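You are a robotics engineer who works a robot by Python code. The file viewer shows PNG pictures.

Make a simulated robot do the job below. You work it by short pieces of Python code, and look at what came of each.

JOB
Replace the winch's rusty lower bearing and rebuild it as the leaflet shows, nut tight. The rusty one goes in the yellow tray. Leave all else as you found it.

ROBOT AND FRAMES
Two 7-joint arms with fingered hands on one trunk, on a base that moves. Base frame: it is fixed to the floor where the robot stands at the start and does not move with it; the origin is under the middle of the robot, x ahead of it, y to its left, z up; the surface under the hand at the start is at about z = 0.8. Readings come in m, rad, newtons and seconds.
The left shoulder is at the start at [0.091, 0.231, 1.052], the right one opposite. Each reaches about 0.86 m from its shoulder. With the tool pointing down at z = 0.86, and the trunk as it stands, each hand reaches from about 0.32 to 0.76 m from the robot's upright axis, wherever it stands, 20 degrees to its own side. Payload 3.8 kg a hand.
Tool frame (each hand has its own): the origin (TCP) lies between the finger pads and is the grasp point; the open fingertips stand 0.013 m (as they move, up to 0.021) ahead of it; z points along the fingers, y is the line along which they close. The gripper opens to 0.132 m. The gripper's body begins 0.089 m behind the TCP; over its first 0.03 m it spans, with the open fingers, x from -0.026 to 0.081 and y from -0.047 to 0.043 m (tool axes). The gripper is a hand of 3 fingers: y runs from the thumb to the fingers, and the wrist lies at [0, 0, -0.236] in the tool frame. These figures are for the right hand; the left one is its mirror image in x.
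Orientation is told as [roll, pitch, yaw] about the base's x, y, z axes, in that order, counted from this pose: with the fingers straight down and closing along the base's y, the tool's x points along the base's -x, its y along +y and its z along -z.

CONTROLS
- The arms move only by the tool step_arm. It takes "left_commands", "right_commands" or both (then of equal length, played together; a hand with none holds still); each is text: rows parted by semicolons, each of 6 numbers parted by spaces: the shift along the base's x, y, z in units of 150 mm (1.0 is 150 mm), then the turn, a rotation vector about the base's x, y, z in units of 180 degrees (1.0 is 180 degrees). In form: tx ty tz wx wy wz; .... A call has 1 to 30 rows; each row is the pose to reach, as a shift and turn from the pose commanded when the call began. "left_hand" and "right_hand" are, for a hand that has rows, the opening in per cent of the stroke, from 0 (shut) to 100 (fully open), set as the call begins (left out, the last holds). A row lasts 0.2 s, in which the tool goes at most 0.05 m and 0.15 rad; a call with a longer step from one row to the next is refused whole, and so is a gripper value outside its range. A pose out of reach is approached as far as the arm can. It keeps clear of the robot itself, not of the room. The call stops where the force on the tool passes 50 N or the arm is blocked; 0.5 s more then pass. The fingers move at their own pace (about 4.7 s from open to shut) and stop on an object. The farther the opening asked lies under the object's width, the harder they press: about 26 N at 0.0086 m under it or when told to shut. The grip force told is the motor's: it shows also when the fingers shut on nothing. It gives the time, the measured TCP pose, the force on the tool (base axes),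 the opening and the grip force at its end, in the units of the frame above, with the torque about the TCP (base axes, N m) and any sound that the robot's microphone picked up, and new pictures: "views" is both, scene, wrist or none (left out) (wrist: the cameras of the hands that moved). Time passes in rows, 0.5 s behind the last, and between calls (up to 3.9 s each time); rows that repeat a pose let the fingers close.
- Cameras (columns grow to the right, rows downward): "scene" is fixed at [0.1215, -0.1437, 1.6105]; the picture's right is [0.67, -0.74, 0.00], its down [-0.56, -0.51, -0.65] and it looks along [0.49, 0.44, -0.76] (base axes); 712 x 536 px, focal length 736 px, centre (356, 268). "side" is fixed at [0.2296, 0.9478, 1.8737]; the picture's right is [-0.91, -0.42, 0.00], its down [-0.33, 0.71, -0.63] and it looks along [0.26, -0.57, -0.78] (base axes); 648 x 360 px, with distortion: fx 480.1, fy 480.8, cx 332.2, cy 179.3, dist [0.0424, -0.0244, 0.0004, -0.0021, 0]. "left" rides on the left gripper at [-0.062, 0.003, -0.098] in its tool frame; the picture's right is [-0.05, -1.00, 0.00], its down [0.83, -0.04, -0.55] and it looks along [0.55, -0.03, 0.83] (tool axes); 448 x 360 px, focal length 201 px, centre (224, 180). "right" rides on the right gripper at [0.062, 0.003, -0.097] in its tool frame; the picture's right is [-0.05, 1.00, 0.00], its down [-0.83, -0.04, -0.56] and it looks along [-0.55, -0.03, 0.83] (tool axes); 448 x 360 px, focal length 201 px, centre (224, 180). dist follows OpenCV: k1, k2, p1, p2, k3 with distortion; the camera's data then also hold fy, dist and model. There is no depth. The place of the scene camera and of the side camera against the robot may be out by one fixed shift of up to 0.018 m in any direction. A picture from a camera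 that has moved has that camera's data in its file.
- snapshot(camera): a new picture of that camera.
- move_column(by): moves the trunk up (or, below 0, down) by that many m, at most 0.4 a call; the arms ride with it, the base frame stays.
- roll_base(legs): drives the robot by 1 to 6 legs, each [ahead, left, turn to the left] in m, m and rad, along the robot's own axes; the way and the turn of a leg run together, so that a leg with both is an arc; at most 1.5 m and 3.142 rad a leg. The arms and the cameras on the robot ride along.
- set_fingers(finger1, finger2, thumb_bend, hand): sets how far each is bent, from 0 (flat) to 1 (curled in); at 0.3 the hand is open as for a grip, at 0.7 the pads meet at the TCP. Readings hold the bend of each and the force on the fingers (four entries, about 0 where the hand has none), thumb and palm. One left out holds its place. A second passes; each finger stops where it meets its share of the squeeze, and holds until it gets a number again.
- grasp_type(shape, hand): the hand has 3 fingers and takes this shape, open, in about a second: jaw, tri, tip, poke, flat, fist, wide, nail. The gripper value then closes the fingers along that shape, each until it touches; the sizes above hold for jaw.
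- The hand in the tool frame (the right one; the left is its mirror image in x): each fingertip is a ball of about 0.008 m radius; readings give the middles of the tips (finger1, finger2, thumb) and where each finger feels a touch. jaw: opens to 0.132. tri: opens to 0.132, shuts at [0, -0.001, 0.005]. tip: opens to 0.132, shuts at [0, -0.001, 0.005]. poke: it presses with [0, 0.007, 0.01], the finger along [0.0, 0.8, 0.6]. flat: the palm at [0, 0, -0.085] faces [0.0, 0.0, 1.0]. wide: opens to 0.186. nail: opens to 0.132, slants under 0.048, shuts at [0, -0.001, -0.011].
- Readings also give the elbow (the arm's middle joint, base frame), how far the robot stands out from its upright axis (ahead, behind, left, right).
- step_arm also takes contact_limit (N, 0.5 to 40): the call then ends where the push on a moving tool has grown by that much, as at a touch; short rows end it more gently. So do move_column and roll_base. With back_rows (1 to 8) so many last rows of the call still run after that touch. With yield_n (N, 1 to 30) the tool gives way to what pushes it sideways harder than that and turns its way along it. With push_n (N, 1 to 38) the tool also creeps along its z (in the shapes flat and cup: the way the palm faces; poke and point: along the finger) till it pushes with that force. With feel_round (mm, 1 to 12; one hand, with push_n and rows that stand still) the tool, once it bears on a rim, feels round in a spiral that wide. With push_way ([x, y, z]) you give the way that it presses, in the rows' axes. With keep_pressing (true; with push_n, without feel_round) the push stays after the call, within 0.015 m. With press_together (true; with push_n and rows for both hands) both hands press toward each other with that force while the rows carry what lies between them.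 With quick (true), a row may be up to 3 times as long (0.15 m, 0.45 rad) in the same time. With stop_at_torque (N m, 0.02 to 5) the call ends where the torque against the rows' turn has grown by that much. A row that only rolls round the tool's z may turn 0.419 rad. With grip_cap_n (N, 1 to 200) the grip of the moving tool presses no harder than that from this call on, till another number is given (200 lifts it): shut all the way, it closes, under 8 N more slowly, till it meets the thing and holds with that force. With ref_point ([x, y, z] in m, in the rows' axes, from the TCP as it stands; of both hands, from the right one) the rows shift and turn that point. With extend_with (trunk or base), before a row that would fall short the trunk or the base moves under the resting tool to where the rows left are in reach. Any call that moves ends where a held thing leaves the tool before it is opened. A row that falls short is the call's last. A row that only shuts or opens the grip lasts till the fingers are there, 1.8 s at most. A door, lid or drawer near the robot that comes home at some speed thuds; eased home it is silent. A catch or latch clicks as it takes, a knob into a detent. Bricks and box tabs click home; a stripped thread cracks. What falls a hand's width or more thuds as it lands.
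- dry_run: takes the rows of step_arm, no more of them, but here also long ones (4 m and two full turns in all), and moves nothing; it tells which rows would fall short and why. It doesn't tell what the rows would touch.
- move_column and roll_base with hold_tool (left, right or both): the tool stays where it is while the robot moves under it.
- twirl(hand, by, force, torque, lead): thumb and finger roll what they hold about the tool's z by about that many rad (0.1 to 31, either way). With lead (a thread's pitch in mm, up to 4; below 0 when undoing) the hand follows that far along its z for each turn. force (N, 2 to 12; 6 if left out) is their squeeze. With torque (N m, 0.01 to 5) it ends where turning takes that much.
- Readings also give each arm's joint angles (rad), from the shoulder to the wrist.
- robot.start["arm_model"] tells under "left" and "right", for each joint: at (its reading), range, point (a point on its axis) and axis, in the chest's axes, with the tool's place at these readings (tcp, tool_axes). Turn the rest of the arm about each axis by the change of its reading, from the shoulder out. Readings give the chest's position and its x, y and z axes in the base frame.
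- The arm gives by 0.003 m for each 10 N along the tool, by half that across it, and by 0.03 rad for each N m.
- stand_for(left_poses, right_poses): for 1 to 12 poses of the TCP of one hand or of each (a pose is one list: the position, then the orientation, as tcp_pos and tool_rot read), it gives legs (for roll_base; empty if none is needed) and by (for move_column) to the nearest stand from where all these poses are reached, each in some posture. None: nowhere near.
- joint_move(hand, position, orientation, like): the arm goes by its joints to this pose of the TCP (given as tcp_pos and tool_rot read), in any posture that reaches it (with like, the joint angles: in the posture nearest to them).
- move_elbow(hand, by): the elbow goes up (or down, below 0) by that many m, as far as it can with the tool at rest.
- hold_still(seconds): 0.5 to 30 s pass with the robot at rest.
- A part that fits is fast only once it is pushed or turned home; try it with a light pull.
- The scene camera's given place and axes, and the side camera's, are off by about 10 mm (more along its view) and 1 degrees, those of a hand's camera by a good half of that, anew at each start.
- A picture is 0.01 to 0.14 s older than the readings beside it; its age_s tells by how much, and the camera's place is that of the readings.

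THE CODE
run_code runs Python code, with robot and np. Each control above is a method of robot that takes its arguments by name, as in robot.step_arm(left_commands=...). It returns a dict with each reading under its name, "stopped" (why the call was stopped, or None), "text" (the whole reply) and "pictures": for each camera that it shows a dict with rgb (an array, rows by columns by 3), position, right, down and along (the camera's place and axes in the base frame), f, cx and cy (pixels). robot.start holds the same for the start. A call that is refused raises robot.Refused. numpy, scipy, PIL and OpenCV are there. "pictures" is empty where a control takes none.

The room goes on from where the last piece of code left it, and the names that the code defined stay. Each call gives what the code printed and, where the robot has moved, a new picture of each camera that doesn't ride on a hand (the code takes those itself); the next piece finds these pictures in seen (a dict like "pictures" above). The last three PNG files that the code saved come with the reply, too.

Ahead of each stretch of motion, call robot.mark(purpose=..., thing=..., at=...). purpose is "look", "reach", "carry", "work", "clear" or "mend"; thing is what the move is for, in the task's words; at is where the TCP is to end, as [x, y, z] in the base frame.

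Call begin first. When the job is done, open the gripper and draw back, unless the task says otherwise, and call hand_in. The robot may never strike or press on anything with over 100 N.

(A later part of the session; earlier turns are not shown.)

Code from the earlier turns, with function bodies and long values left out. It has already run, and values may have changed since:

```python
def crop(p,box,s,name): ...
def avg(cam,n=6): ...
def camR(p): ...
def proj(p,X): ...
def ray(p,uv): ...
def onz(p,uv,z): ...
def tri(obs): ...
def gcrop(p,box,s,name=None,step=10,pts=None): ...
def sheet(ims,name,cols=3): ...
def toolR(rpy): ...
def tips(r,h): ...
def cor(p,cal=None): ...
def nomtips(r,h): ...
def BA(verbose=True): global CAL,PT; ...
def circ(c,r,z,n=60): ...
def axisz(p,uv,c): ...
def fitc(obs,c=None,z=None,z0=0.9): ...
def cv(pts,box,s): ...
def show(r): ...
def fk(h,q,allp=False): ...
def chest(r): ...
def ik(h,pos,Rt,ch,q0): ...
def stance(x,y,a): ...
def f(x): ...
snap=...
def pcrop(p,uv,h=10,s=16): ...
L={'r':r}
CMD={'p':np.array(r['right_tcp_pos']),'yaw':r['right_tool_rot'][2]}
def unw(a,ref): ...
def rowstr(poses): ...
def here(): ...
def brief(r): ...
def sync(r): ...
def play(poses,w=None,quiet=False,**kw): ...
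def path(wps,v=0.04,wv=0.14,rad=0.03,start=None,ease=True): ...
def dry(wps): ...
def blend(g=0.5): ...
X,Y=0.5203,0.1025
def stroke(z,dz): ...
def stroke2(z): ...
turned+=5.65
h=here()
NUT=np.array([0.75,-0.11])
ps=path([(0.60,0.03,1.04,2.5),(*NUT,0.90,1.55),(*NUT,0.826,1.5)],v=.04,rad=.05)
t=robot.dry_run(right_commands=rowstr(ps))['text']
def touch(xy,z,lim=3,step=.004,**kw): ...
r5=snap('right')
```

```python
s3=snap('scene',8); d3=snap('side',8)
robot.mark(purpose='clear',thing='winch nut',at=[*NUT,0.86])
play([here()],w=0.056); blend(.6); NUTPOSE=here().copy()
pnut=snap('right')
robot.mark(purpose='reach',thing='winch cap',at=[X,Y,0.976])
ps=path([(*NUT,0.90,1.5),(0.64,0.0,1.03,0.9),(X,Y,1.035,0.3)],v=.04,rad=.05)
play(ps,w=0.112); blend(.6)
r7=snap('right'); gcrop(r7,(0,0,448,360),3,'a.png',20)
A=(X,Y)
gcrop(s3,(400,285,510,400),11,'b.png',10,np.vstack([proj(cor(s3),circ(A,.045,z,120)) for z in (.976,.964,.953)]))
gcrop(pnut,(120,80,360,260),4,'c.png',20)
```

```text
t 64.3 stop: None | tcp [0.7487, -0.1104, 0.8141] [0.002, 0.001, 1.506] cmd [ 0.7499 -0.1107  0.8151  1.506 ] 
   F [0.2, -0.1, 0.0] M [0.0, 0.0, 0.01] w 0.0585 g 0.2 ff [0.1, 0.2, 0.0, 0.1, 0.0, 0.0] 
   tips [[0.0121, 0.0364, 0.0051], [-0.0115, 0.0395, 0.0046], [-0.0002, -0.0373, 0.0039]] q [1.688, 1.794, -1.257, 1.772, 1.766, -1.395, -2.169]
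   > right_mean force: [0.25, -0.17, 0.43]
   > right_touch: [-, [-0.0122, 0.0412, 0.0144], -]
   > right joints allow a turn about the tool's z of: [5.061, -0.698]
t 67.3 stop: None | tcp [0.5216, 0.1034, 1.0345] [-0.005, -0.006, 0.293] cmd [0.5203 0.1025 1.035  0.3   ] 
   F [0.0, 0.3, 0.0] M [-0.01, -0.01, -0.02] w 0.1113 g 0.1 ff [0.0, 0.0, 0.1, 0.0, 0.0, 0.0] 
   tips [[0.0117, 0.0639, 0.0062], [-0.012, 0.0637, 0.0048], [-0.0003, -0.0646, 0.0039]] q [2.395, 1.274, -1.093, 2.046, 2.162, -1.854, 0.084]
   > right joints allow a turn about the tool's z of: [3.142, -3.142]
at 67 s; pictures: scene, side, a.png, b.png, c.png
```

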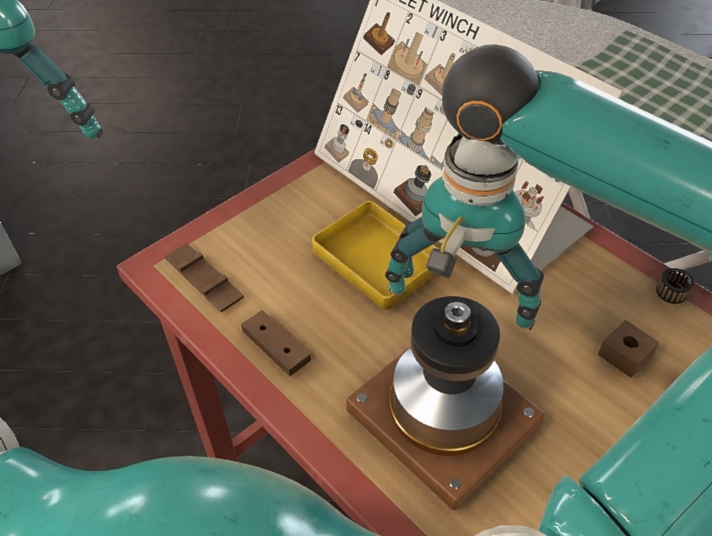

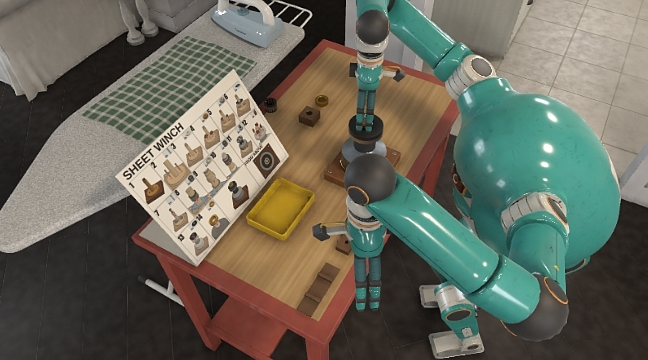

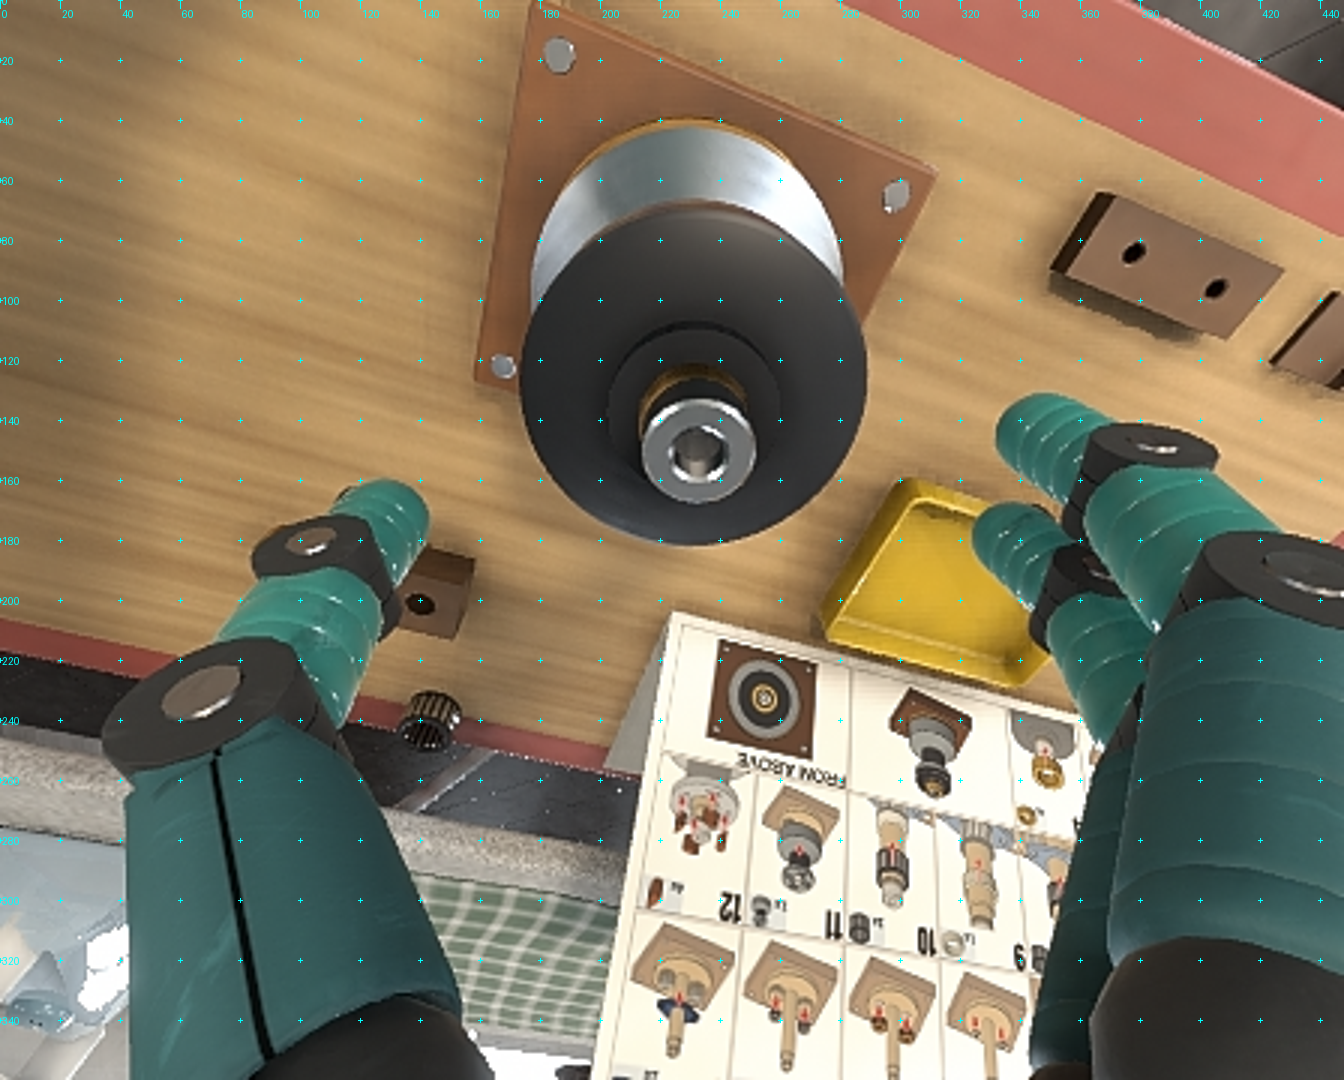

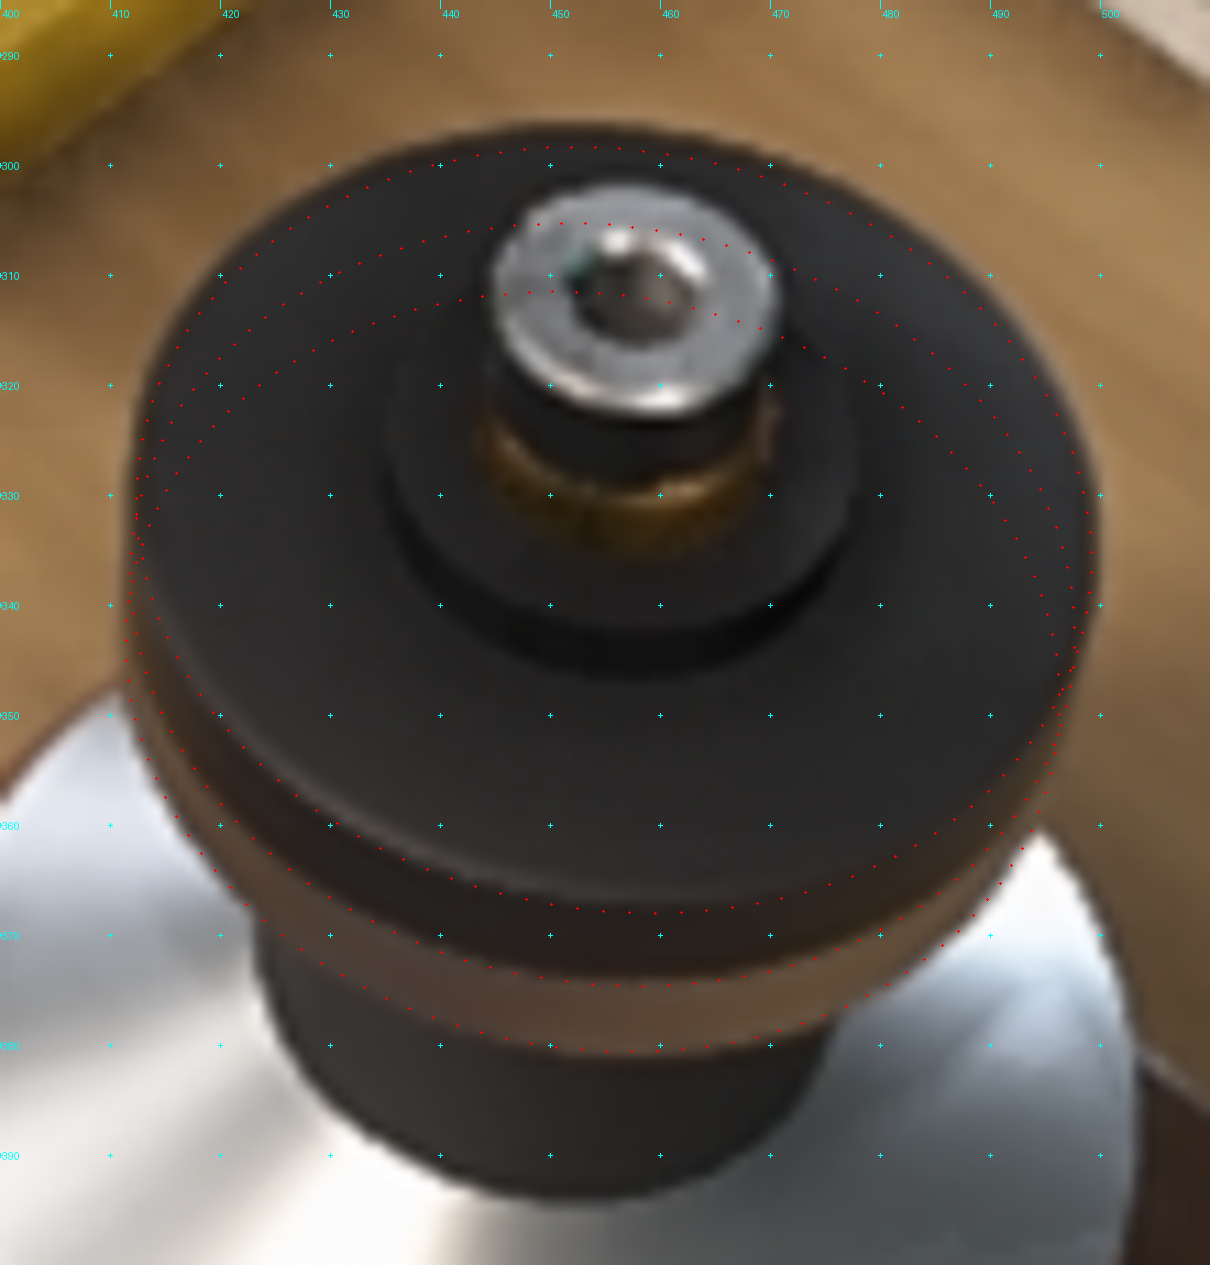

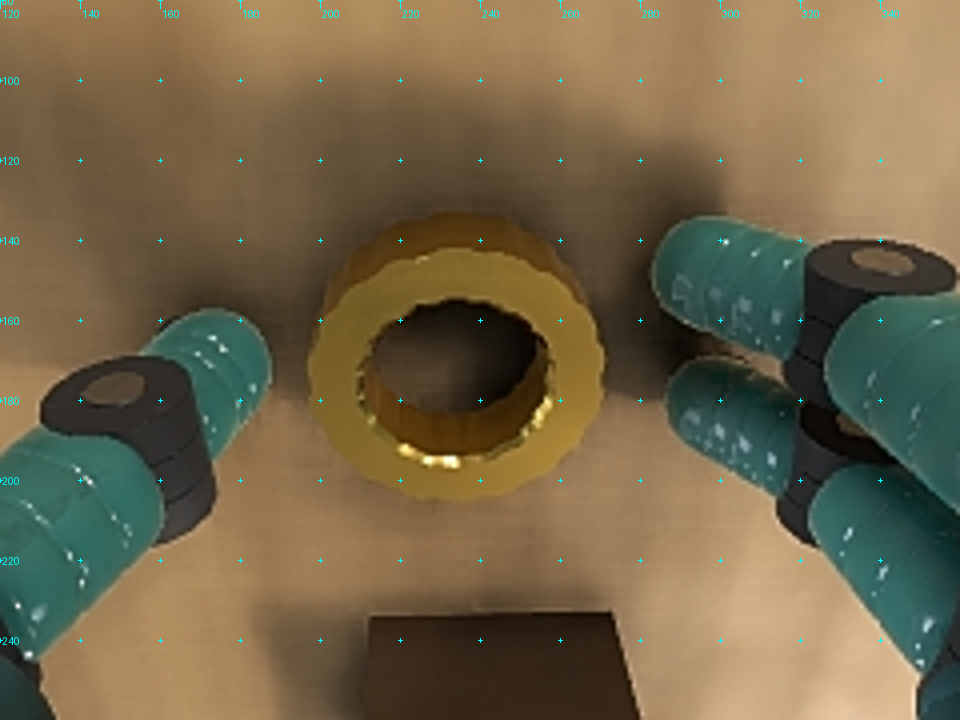

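```python
def grip(cap=200,n=2,**kw):
    r=play([here()]*n,w=0,grip_cap_n=cap,quiet=True,**kw)
    k=0
    while r['right_grip_force']<0.75*min(cap,26) and k<3:
        r=play([here()]*2,quiet=True); k+=1
    brief(r); return r
play(path([(X,Y,0.9775,0.3)],v=.025),w=0.102); blend(.5)
grip(18,3)
r8=snap('right'); gcrop(r8,(100,70,380,270),4.5,'a.png',20); gcrop(snap('scene'),(380,240,540,400),6,'b.png',20)
```

```text
t 68.5 stop: None | tcp [0.5212, 0.1031, 0.9755] [-0.002, -0.005, 0.295] cmd [0.5203 0.1025 0.9775 0.3   ] 
   F [0.1, 0.3, 0.5] M [0.0, 0.02, -0.01] w 0.1 g 0.2 ff [0.2, 0.0, 0.0, 0.1, 0.0, 0.0] 
   tips [[0.012, 0.0587, 0.0047], [-0.0124, 0.0589, 0.006], [0.0001, -0.0592, 0.0038]] q [2.276, 1.3, -1.114, 2.171, 2.068, -1.745, 0.105]
   > right joints allow a turn about the tool's z of: [2.967, -3.142]
t 70.2 stop: None | tcp [0.5213, 0.1031, 0.976] [-0.004, -0.005, 0.295] cmd [0.5208 0.1028 0.9765 0.2975] 
   F [-0.3, 0.3, -0.9] M [-0.04, -0.04, 0.01] w 0.0822 g 17.8 ff [8.7, 8.2, 0.0, 0.0, 16.7, 0.1] 
   tips [[0.0116, 0.0494, 0.0052], [-0.0111, 0.0492, 0.005], [0.0, -0.0514, 0.0044]] q [2.278, 1.3, -1.114, 2.169, 2.068, -1.749, 0.105]
   > right_mean force: [0.01, 0.03, 0.22]
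   > right_touch: [[0.0096, 0.0435, 0.0057], [-0.0103, 0.043, 0.0049], [0.0008, -0.0463, 0.003]]
   > right joints allow a turn about the tool's z of: [2.967, -3.142]
at 70 s; pictures: scene, side, a.png, b.png
```

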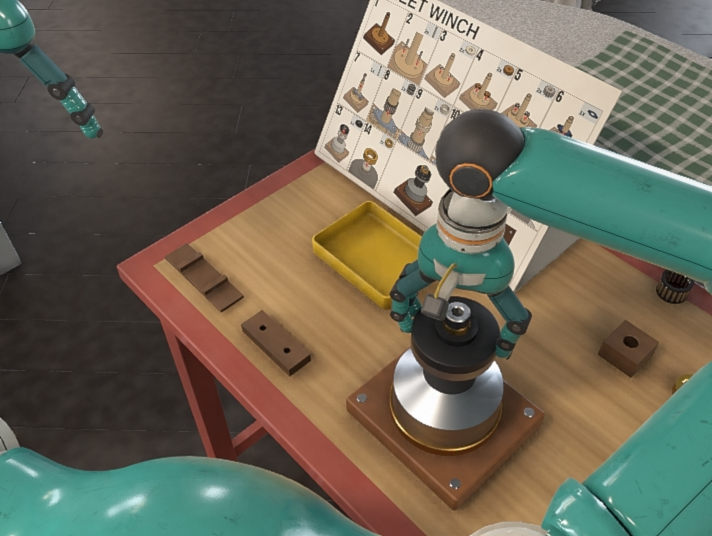

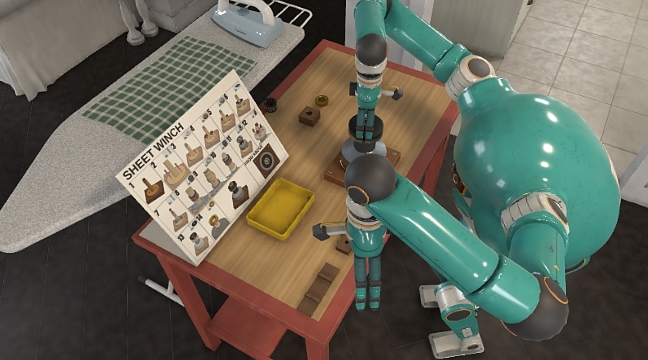

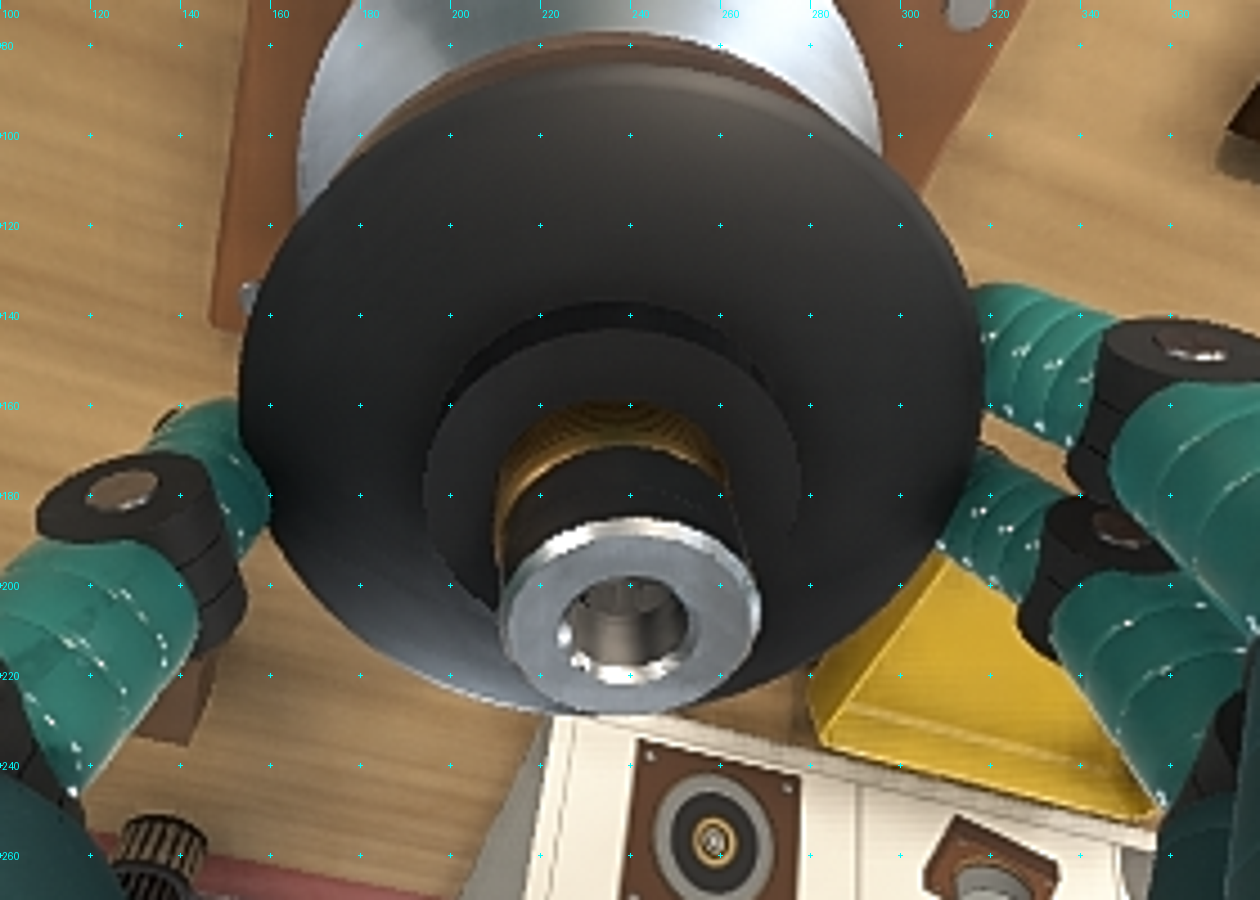

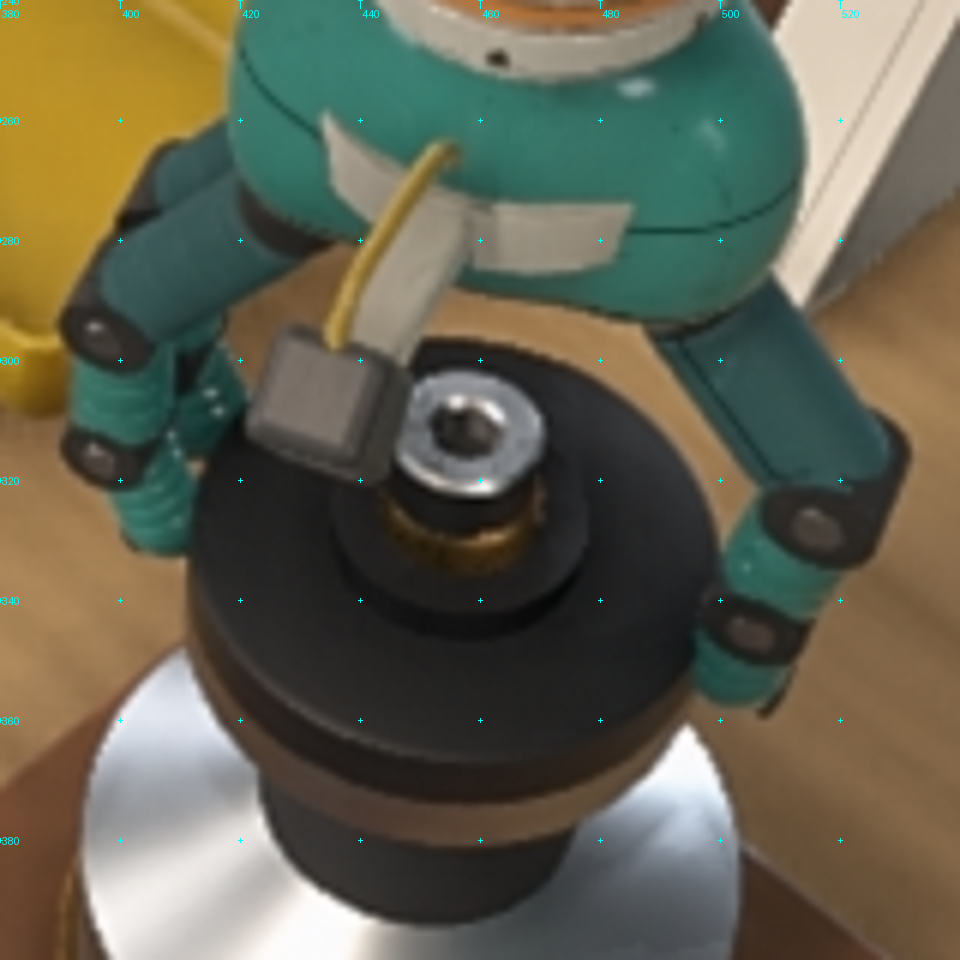

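```python
CAP=np.array([0.76,-0.225]); CAPG=here().copy()
robot.mark(purpose='carry',thing='winch cap',at=[*CAP,0.814])
r=play(path([(X,Y,1.036,CMD['yaw'])],v=.005,ease=False),contact_limit=8)
r9=snap('right'); gcrop(r9,(100,50,380,270),4.5,'a.png',20); gcrop(snap('scene'),(380,240,540,400),6,'b.png',20)
```

```text
t 73.0 stop: None | tcp [0.5183, 0.1031, 1.0365] [-0.002, -0.005, 0.295] cmd [0.5203 0.1025 1.036  0.2975] 
   F [0.4, 0.8, -0.3] M [-0.01, -0.02, -0.01] w 0.082 g 18.2 ff [8.8, 8.4, 0.0, 0.0, 16.9, 0.0] 
   tips [[0.0116, 0.0494, 0.0052], [-0.0111, 0.0492, 0.005], [0.0, -0.0514, 0.0044]] q [2.393, 1.276, -1.08, 2.047, 2.171, -1.859, 0.089]
   > right_touch: [[0.0104, 0.0442, 0.0052], [-0.0105, 0.0427, 0.0053], [0.0014, -0.0462, 0.0026]]
   > right joints allow a turn about the tool's z of: [3.142, -3.142]
at 73 s; pictures: scene, side, a.png, b.png
```

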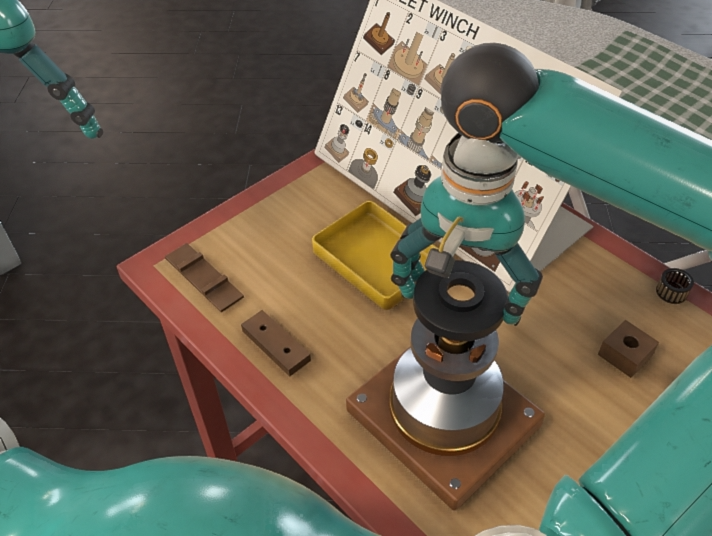

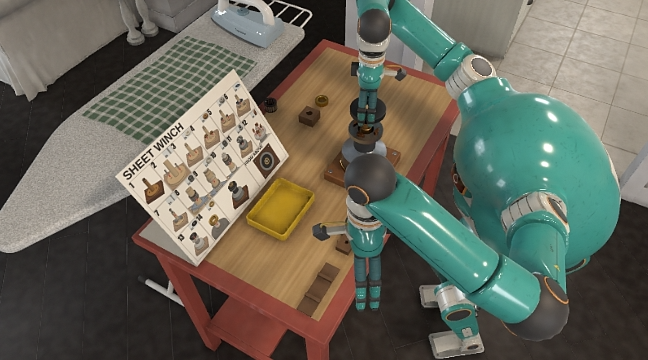

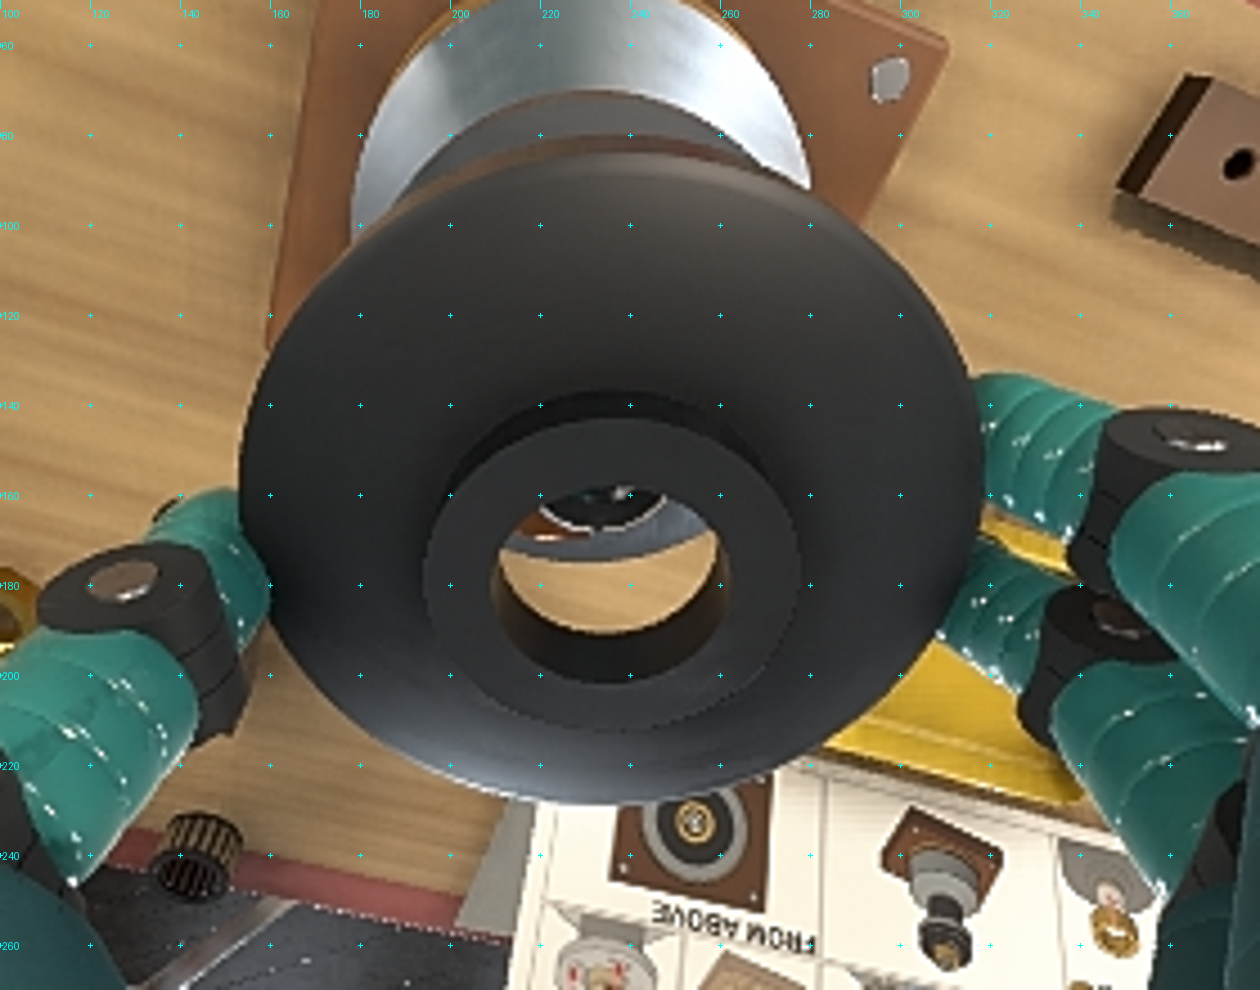

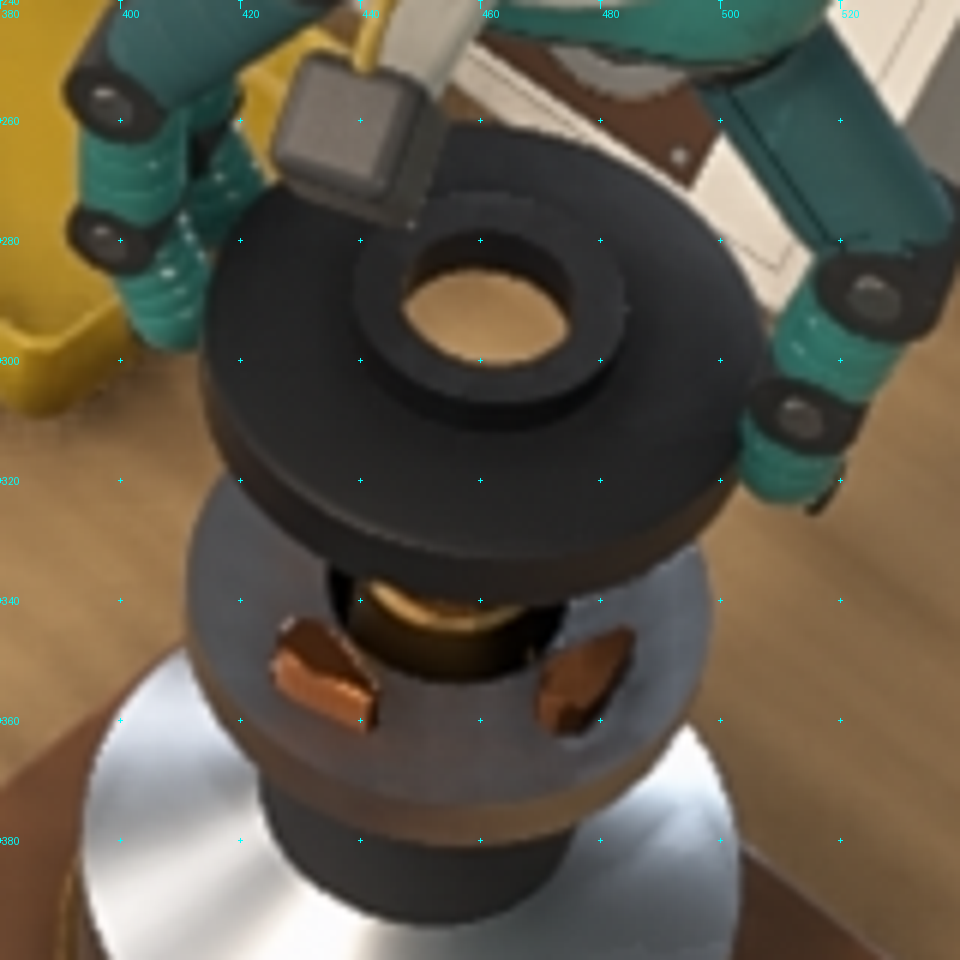

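```python
ps=path([(0.62,0.0,1.04,0.3),(*CAP,0.92,0.3),(*CAP,0.826,0.3)],v=.04,rad=.05)
t=robot.dry_run(right_commands=rowstr(ps))['text']; print(t)
assert 'every row' in t
play(ps)
r=touch(CAP,0.808)
s4=snap('scene',8)
gcrop(s4,(390,285,510,400),10,'b.png',10)
gcrop(snap('right'),(100,50,380,270),4,'a.png',20)
```

```text
every row is in reach
right fingertips at the last pose, as now bent (base frame): [[0.733, -0.182, 0.822], [0.756, -0.175, 0.822], [0.774, -0.275, 0.823]]
t 76.2 stop: None | tcp [0.7591, -0.2246, 0.8256] [0.001, 0.0, 0.304] cmd [ 0.76  -0.225  0.826  0.3  ] 
   F [0.3, 0.5, -0.6] M [0.01, 0.0, 0.02] w 0.082 g 18.1 ff [8.8, 8.3, 0.0, 0.0, 16.9, 0.1] 
   tips [[0.0116, 0.0494, 0.0052], [-0.0111, 0.0492, 0.005], [0.0, -0.0514, 0.0044]] q [1.672, 1.991, -1.37, 1.656, 1.869, -1.339, -1.306]
   > right_touch: [[0.0099, 0.0439, 0.0052], [-0.0114, 0.0427, 0.0047], [0.0007, -0.0466, 0.0031]]
   > right joints allow a turn about the tool's z of: [4.189, -1.571]
t 77.8 stop: stopped in row 5 (right hand): the force on the tool changed by as much as was asked; the commanded pose now lies on the row's line, as far along as the tool got | tcp [0.7587, -0.2248, 0.8137] [0.003, -0.002, 0.302] cmd [ 0.7587 -0.2248  0.8137  0.302 ] 
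   F [0.8, 0.0, -0.1] M [0.05, 0.02, 0.01] w 0.0812 g 18.2 ff [9.8, 8.9, 0.0, 0.1, 17.2, 0.1] 
   tips [[0.0116, 0.0494, 0.0052], [-0.0124, 0.0483, 0.0054], [0.0, -0.0514, 0.0044]] q [1.649, 1.984, -1.382, 1.656, 1.869, -1.302, -1.309]
   > right_touch: [[0.0122, 0.0437, 0.0052], [-0.0098, 0.044, 0.0059], [0.0016, -0.0463, 0.0027]]
   > right joints allow a turn about the tool's z of: [4.189, -1.571]
   > stopped in row 5 (right hand): the force on the tool changed by as much as was asked; the commanded pose now lies on the row's line, as far along as the tool got
at 78 s; pictures: scene, side, b.png, a.png
```

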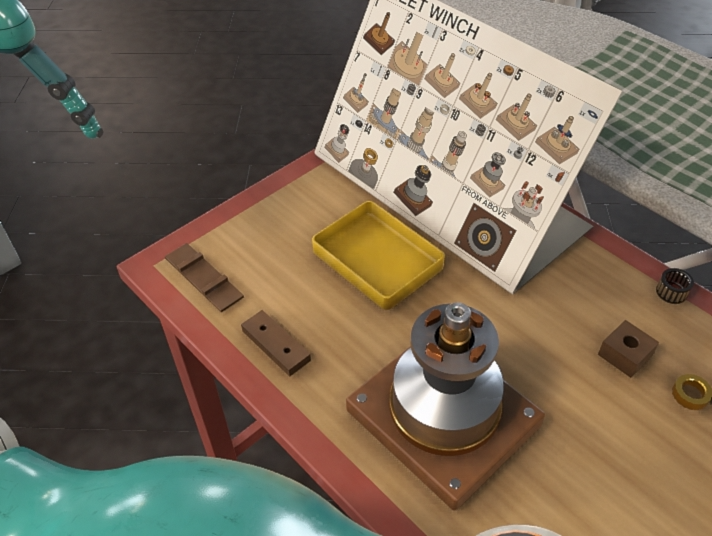

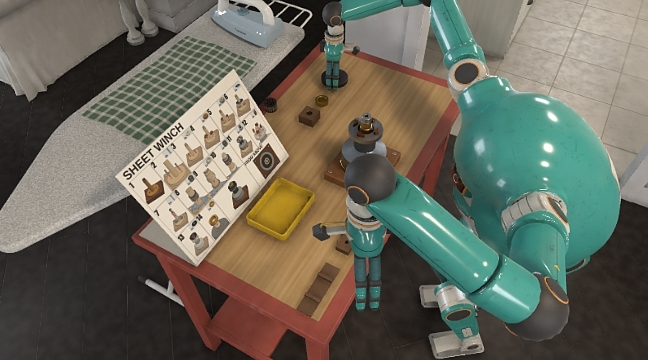

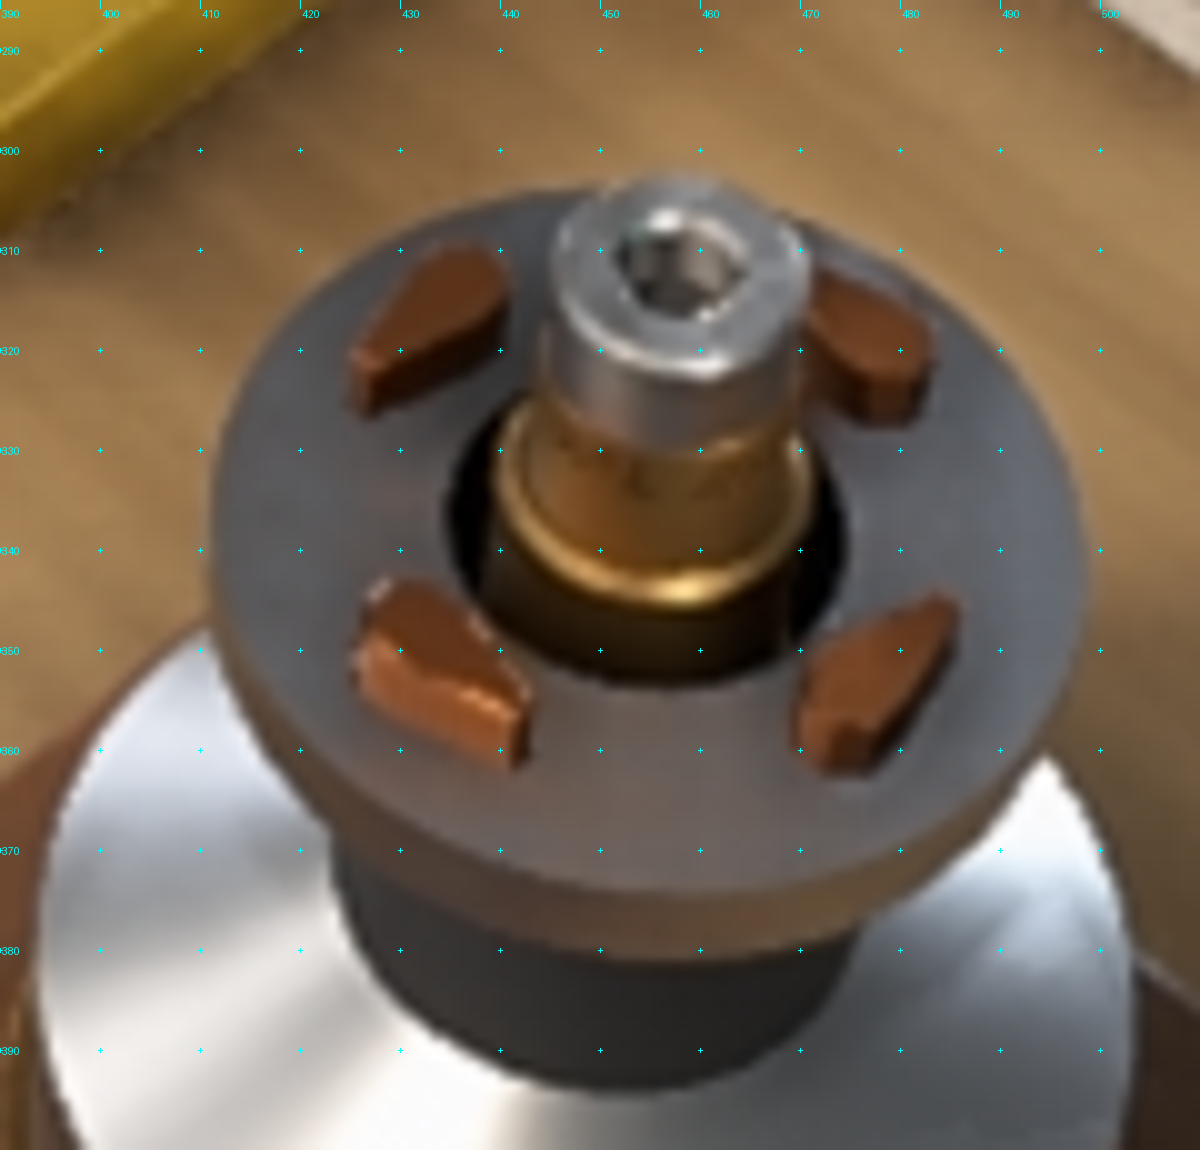

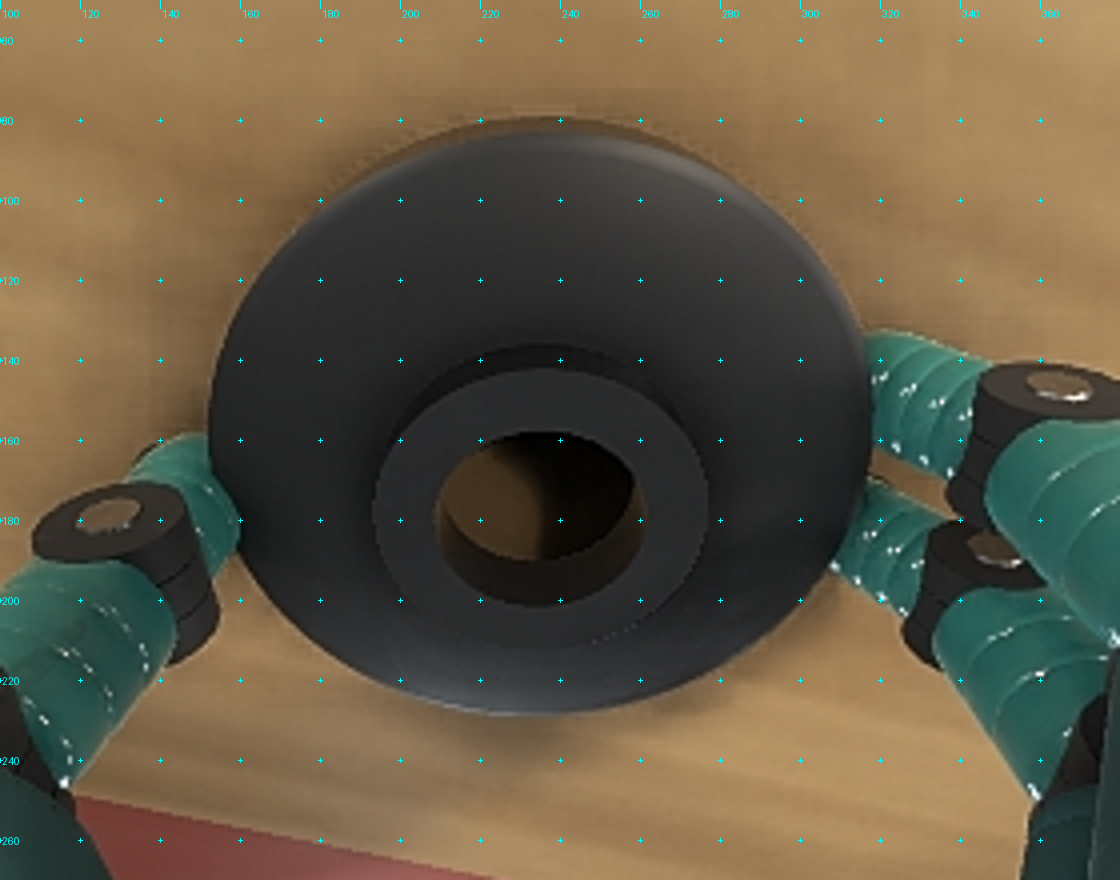

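```python
robot.mark(purpose='clear',thing='winch cap',at=[*CAP,0.87])
play([here()],w=0.102); blend(.6); CAPPOSE=here().copy(); pcap=snap('right')
robot.mark(purpose='reach',thing='winch drum',at=[X,Y,0.955])
ps=path([(*CAP,0.92,0.3),(0.62,0.0,1.035,0.3),(X,Y,1.035,0.3),(X,Y,1.01,0.3)],v=.04,rad=.04)
play(ps,w=0.108)
r10=snap('right'); gcrop(r10,(100,30,380,250),4.5,'a.png',20)
gcrop(pcap,(100,50,380,270),3,'b.png',20)
DRUM=np.array([0.635,-0.115])
dry([(X,Y,.955,.3),(X,Y,1.0,.3),(X,Y,1.05,.3),(X,Y,1.1,.3),(X,Y,1.137,.3),(.55,.07,1.137,.3),(.59,.03,1.137,.3),(.62,-.04,1.08,.3),(*DRUM,1.0,.3),(*DRUM,.91,.3)])
```

```text
t 79.1 stop: None | tcp [0.7587, -0.2248, 0.8136] [0.0, -0.002, 0.304] cmd [ 0.7587 -0.2248  0.8137  0.302 ] 
   F [0.0, 0.5, -1.0] M [-0.02, -0.02, 0.0] w 0.103 g 0.0 ff [0.1, 0.0, 0.0, 0.1, 0.0, 0.0] 
   tips [[0.012, 0.0592, 0.0048], [-0.0129, 0.0592, 0.0043], [0.0003, -0.06, 0.0032]] q [1.649, 1.983, -1.381, 1.656, 1.868, -1.304, -1.307]
   > right_mean force: [0.09, -0.35, 0.28]
   > right joints allow a turn about the tool's z of: [4.189, -1.571]
t 82.6 stop: None | tcp [0.519, 0.1037, 1.0127] [-0.001, -0.003, 0.302] cmd [0.5203 0.1025 1.01   0.3   ] 
   F [0.0, -0.1, 0.1] M [-0.02, 0.01, -0.02] w 0.1073 g 0.0 ff [0.0, 0.0, 0.1, 0.0, 0.0, 0.1] 
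   tips [[0.0125, 0.0618, 0.0054], [-0.0114, 0.0619, 0.0054], [0.0005, -0.0632, 0.0046]] q [2.365, 1.292, -1.119, 2.103, 2.14, -1.798, 0.082]
   > right joints allow a turn about the tool's z of: [3.142, -3.142]
every row is in reach
right fingertips at the last pose, as now bent (base frame): [[0.605, -0.06, 0.904], [0.628, -0.053, 0.905], [0.654, -0.176, 0.906]]
at 83 s; pictures: scene, side, a.png, b.png
```

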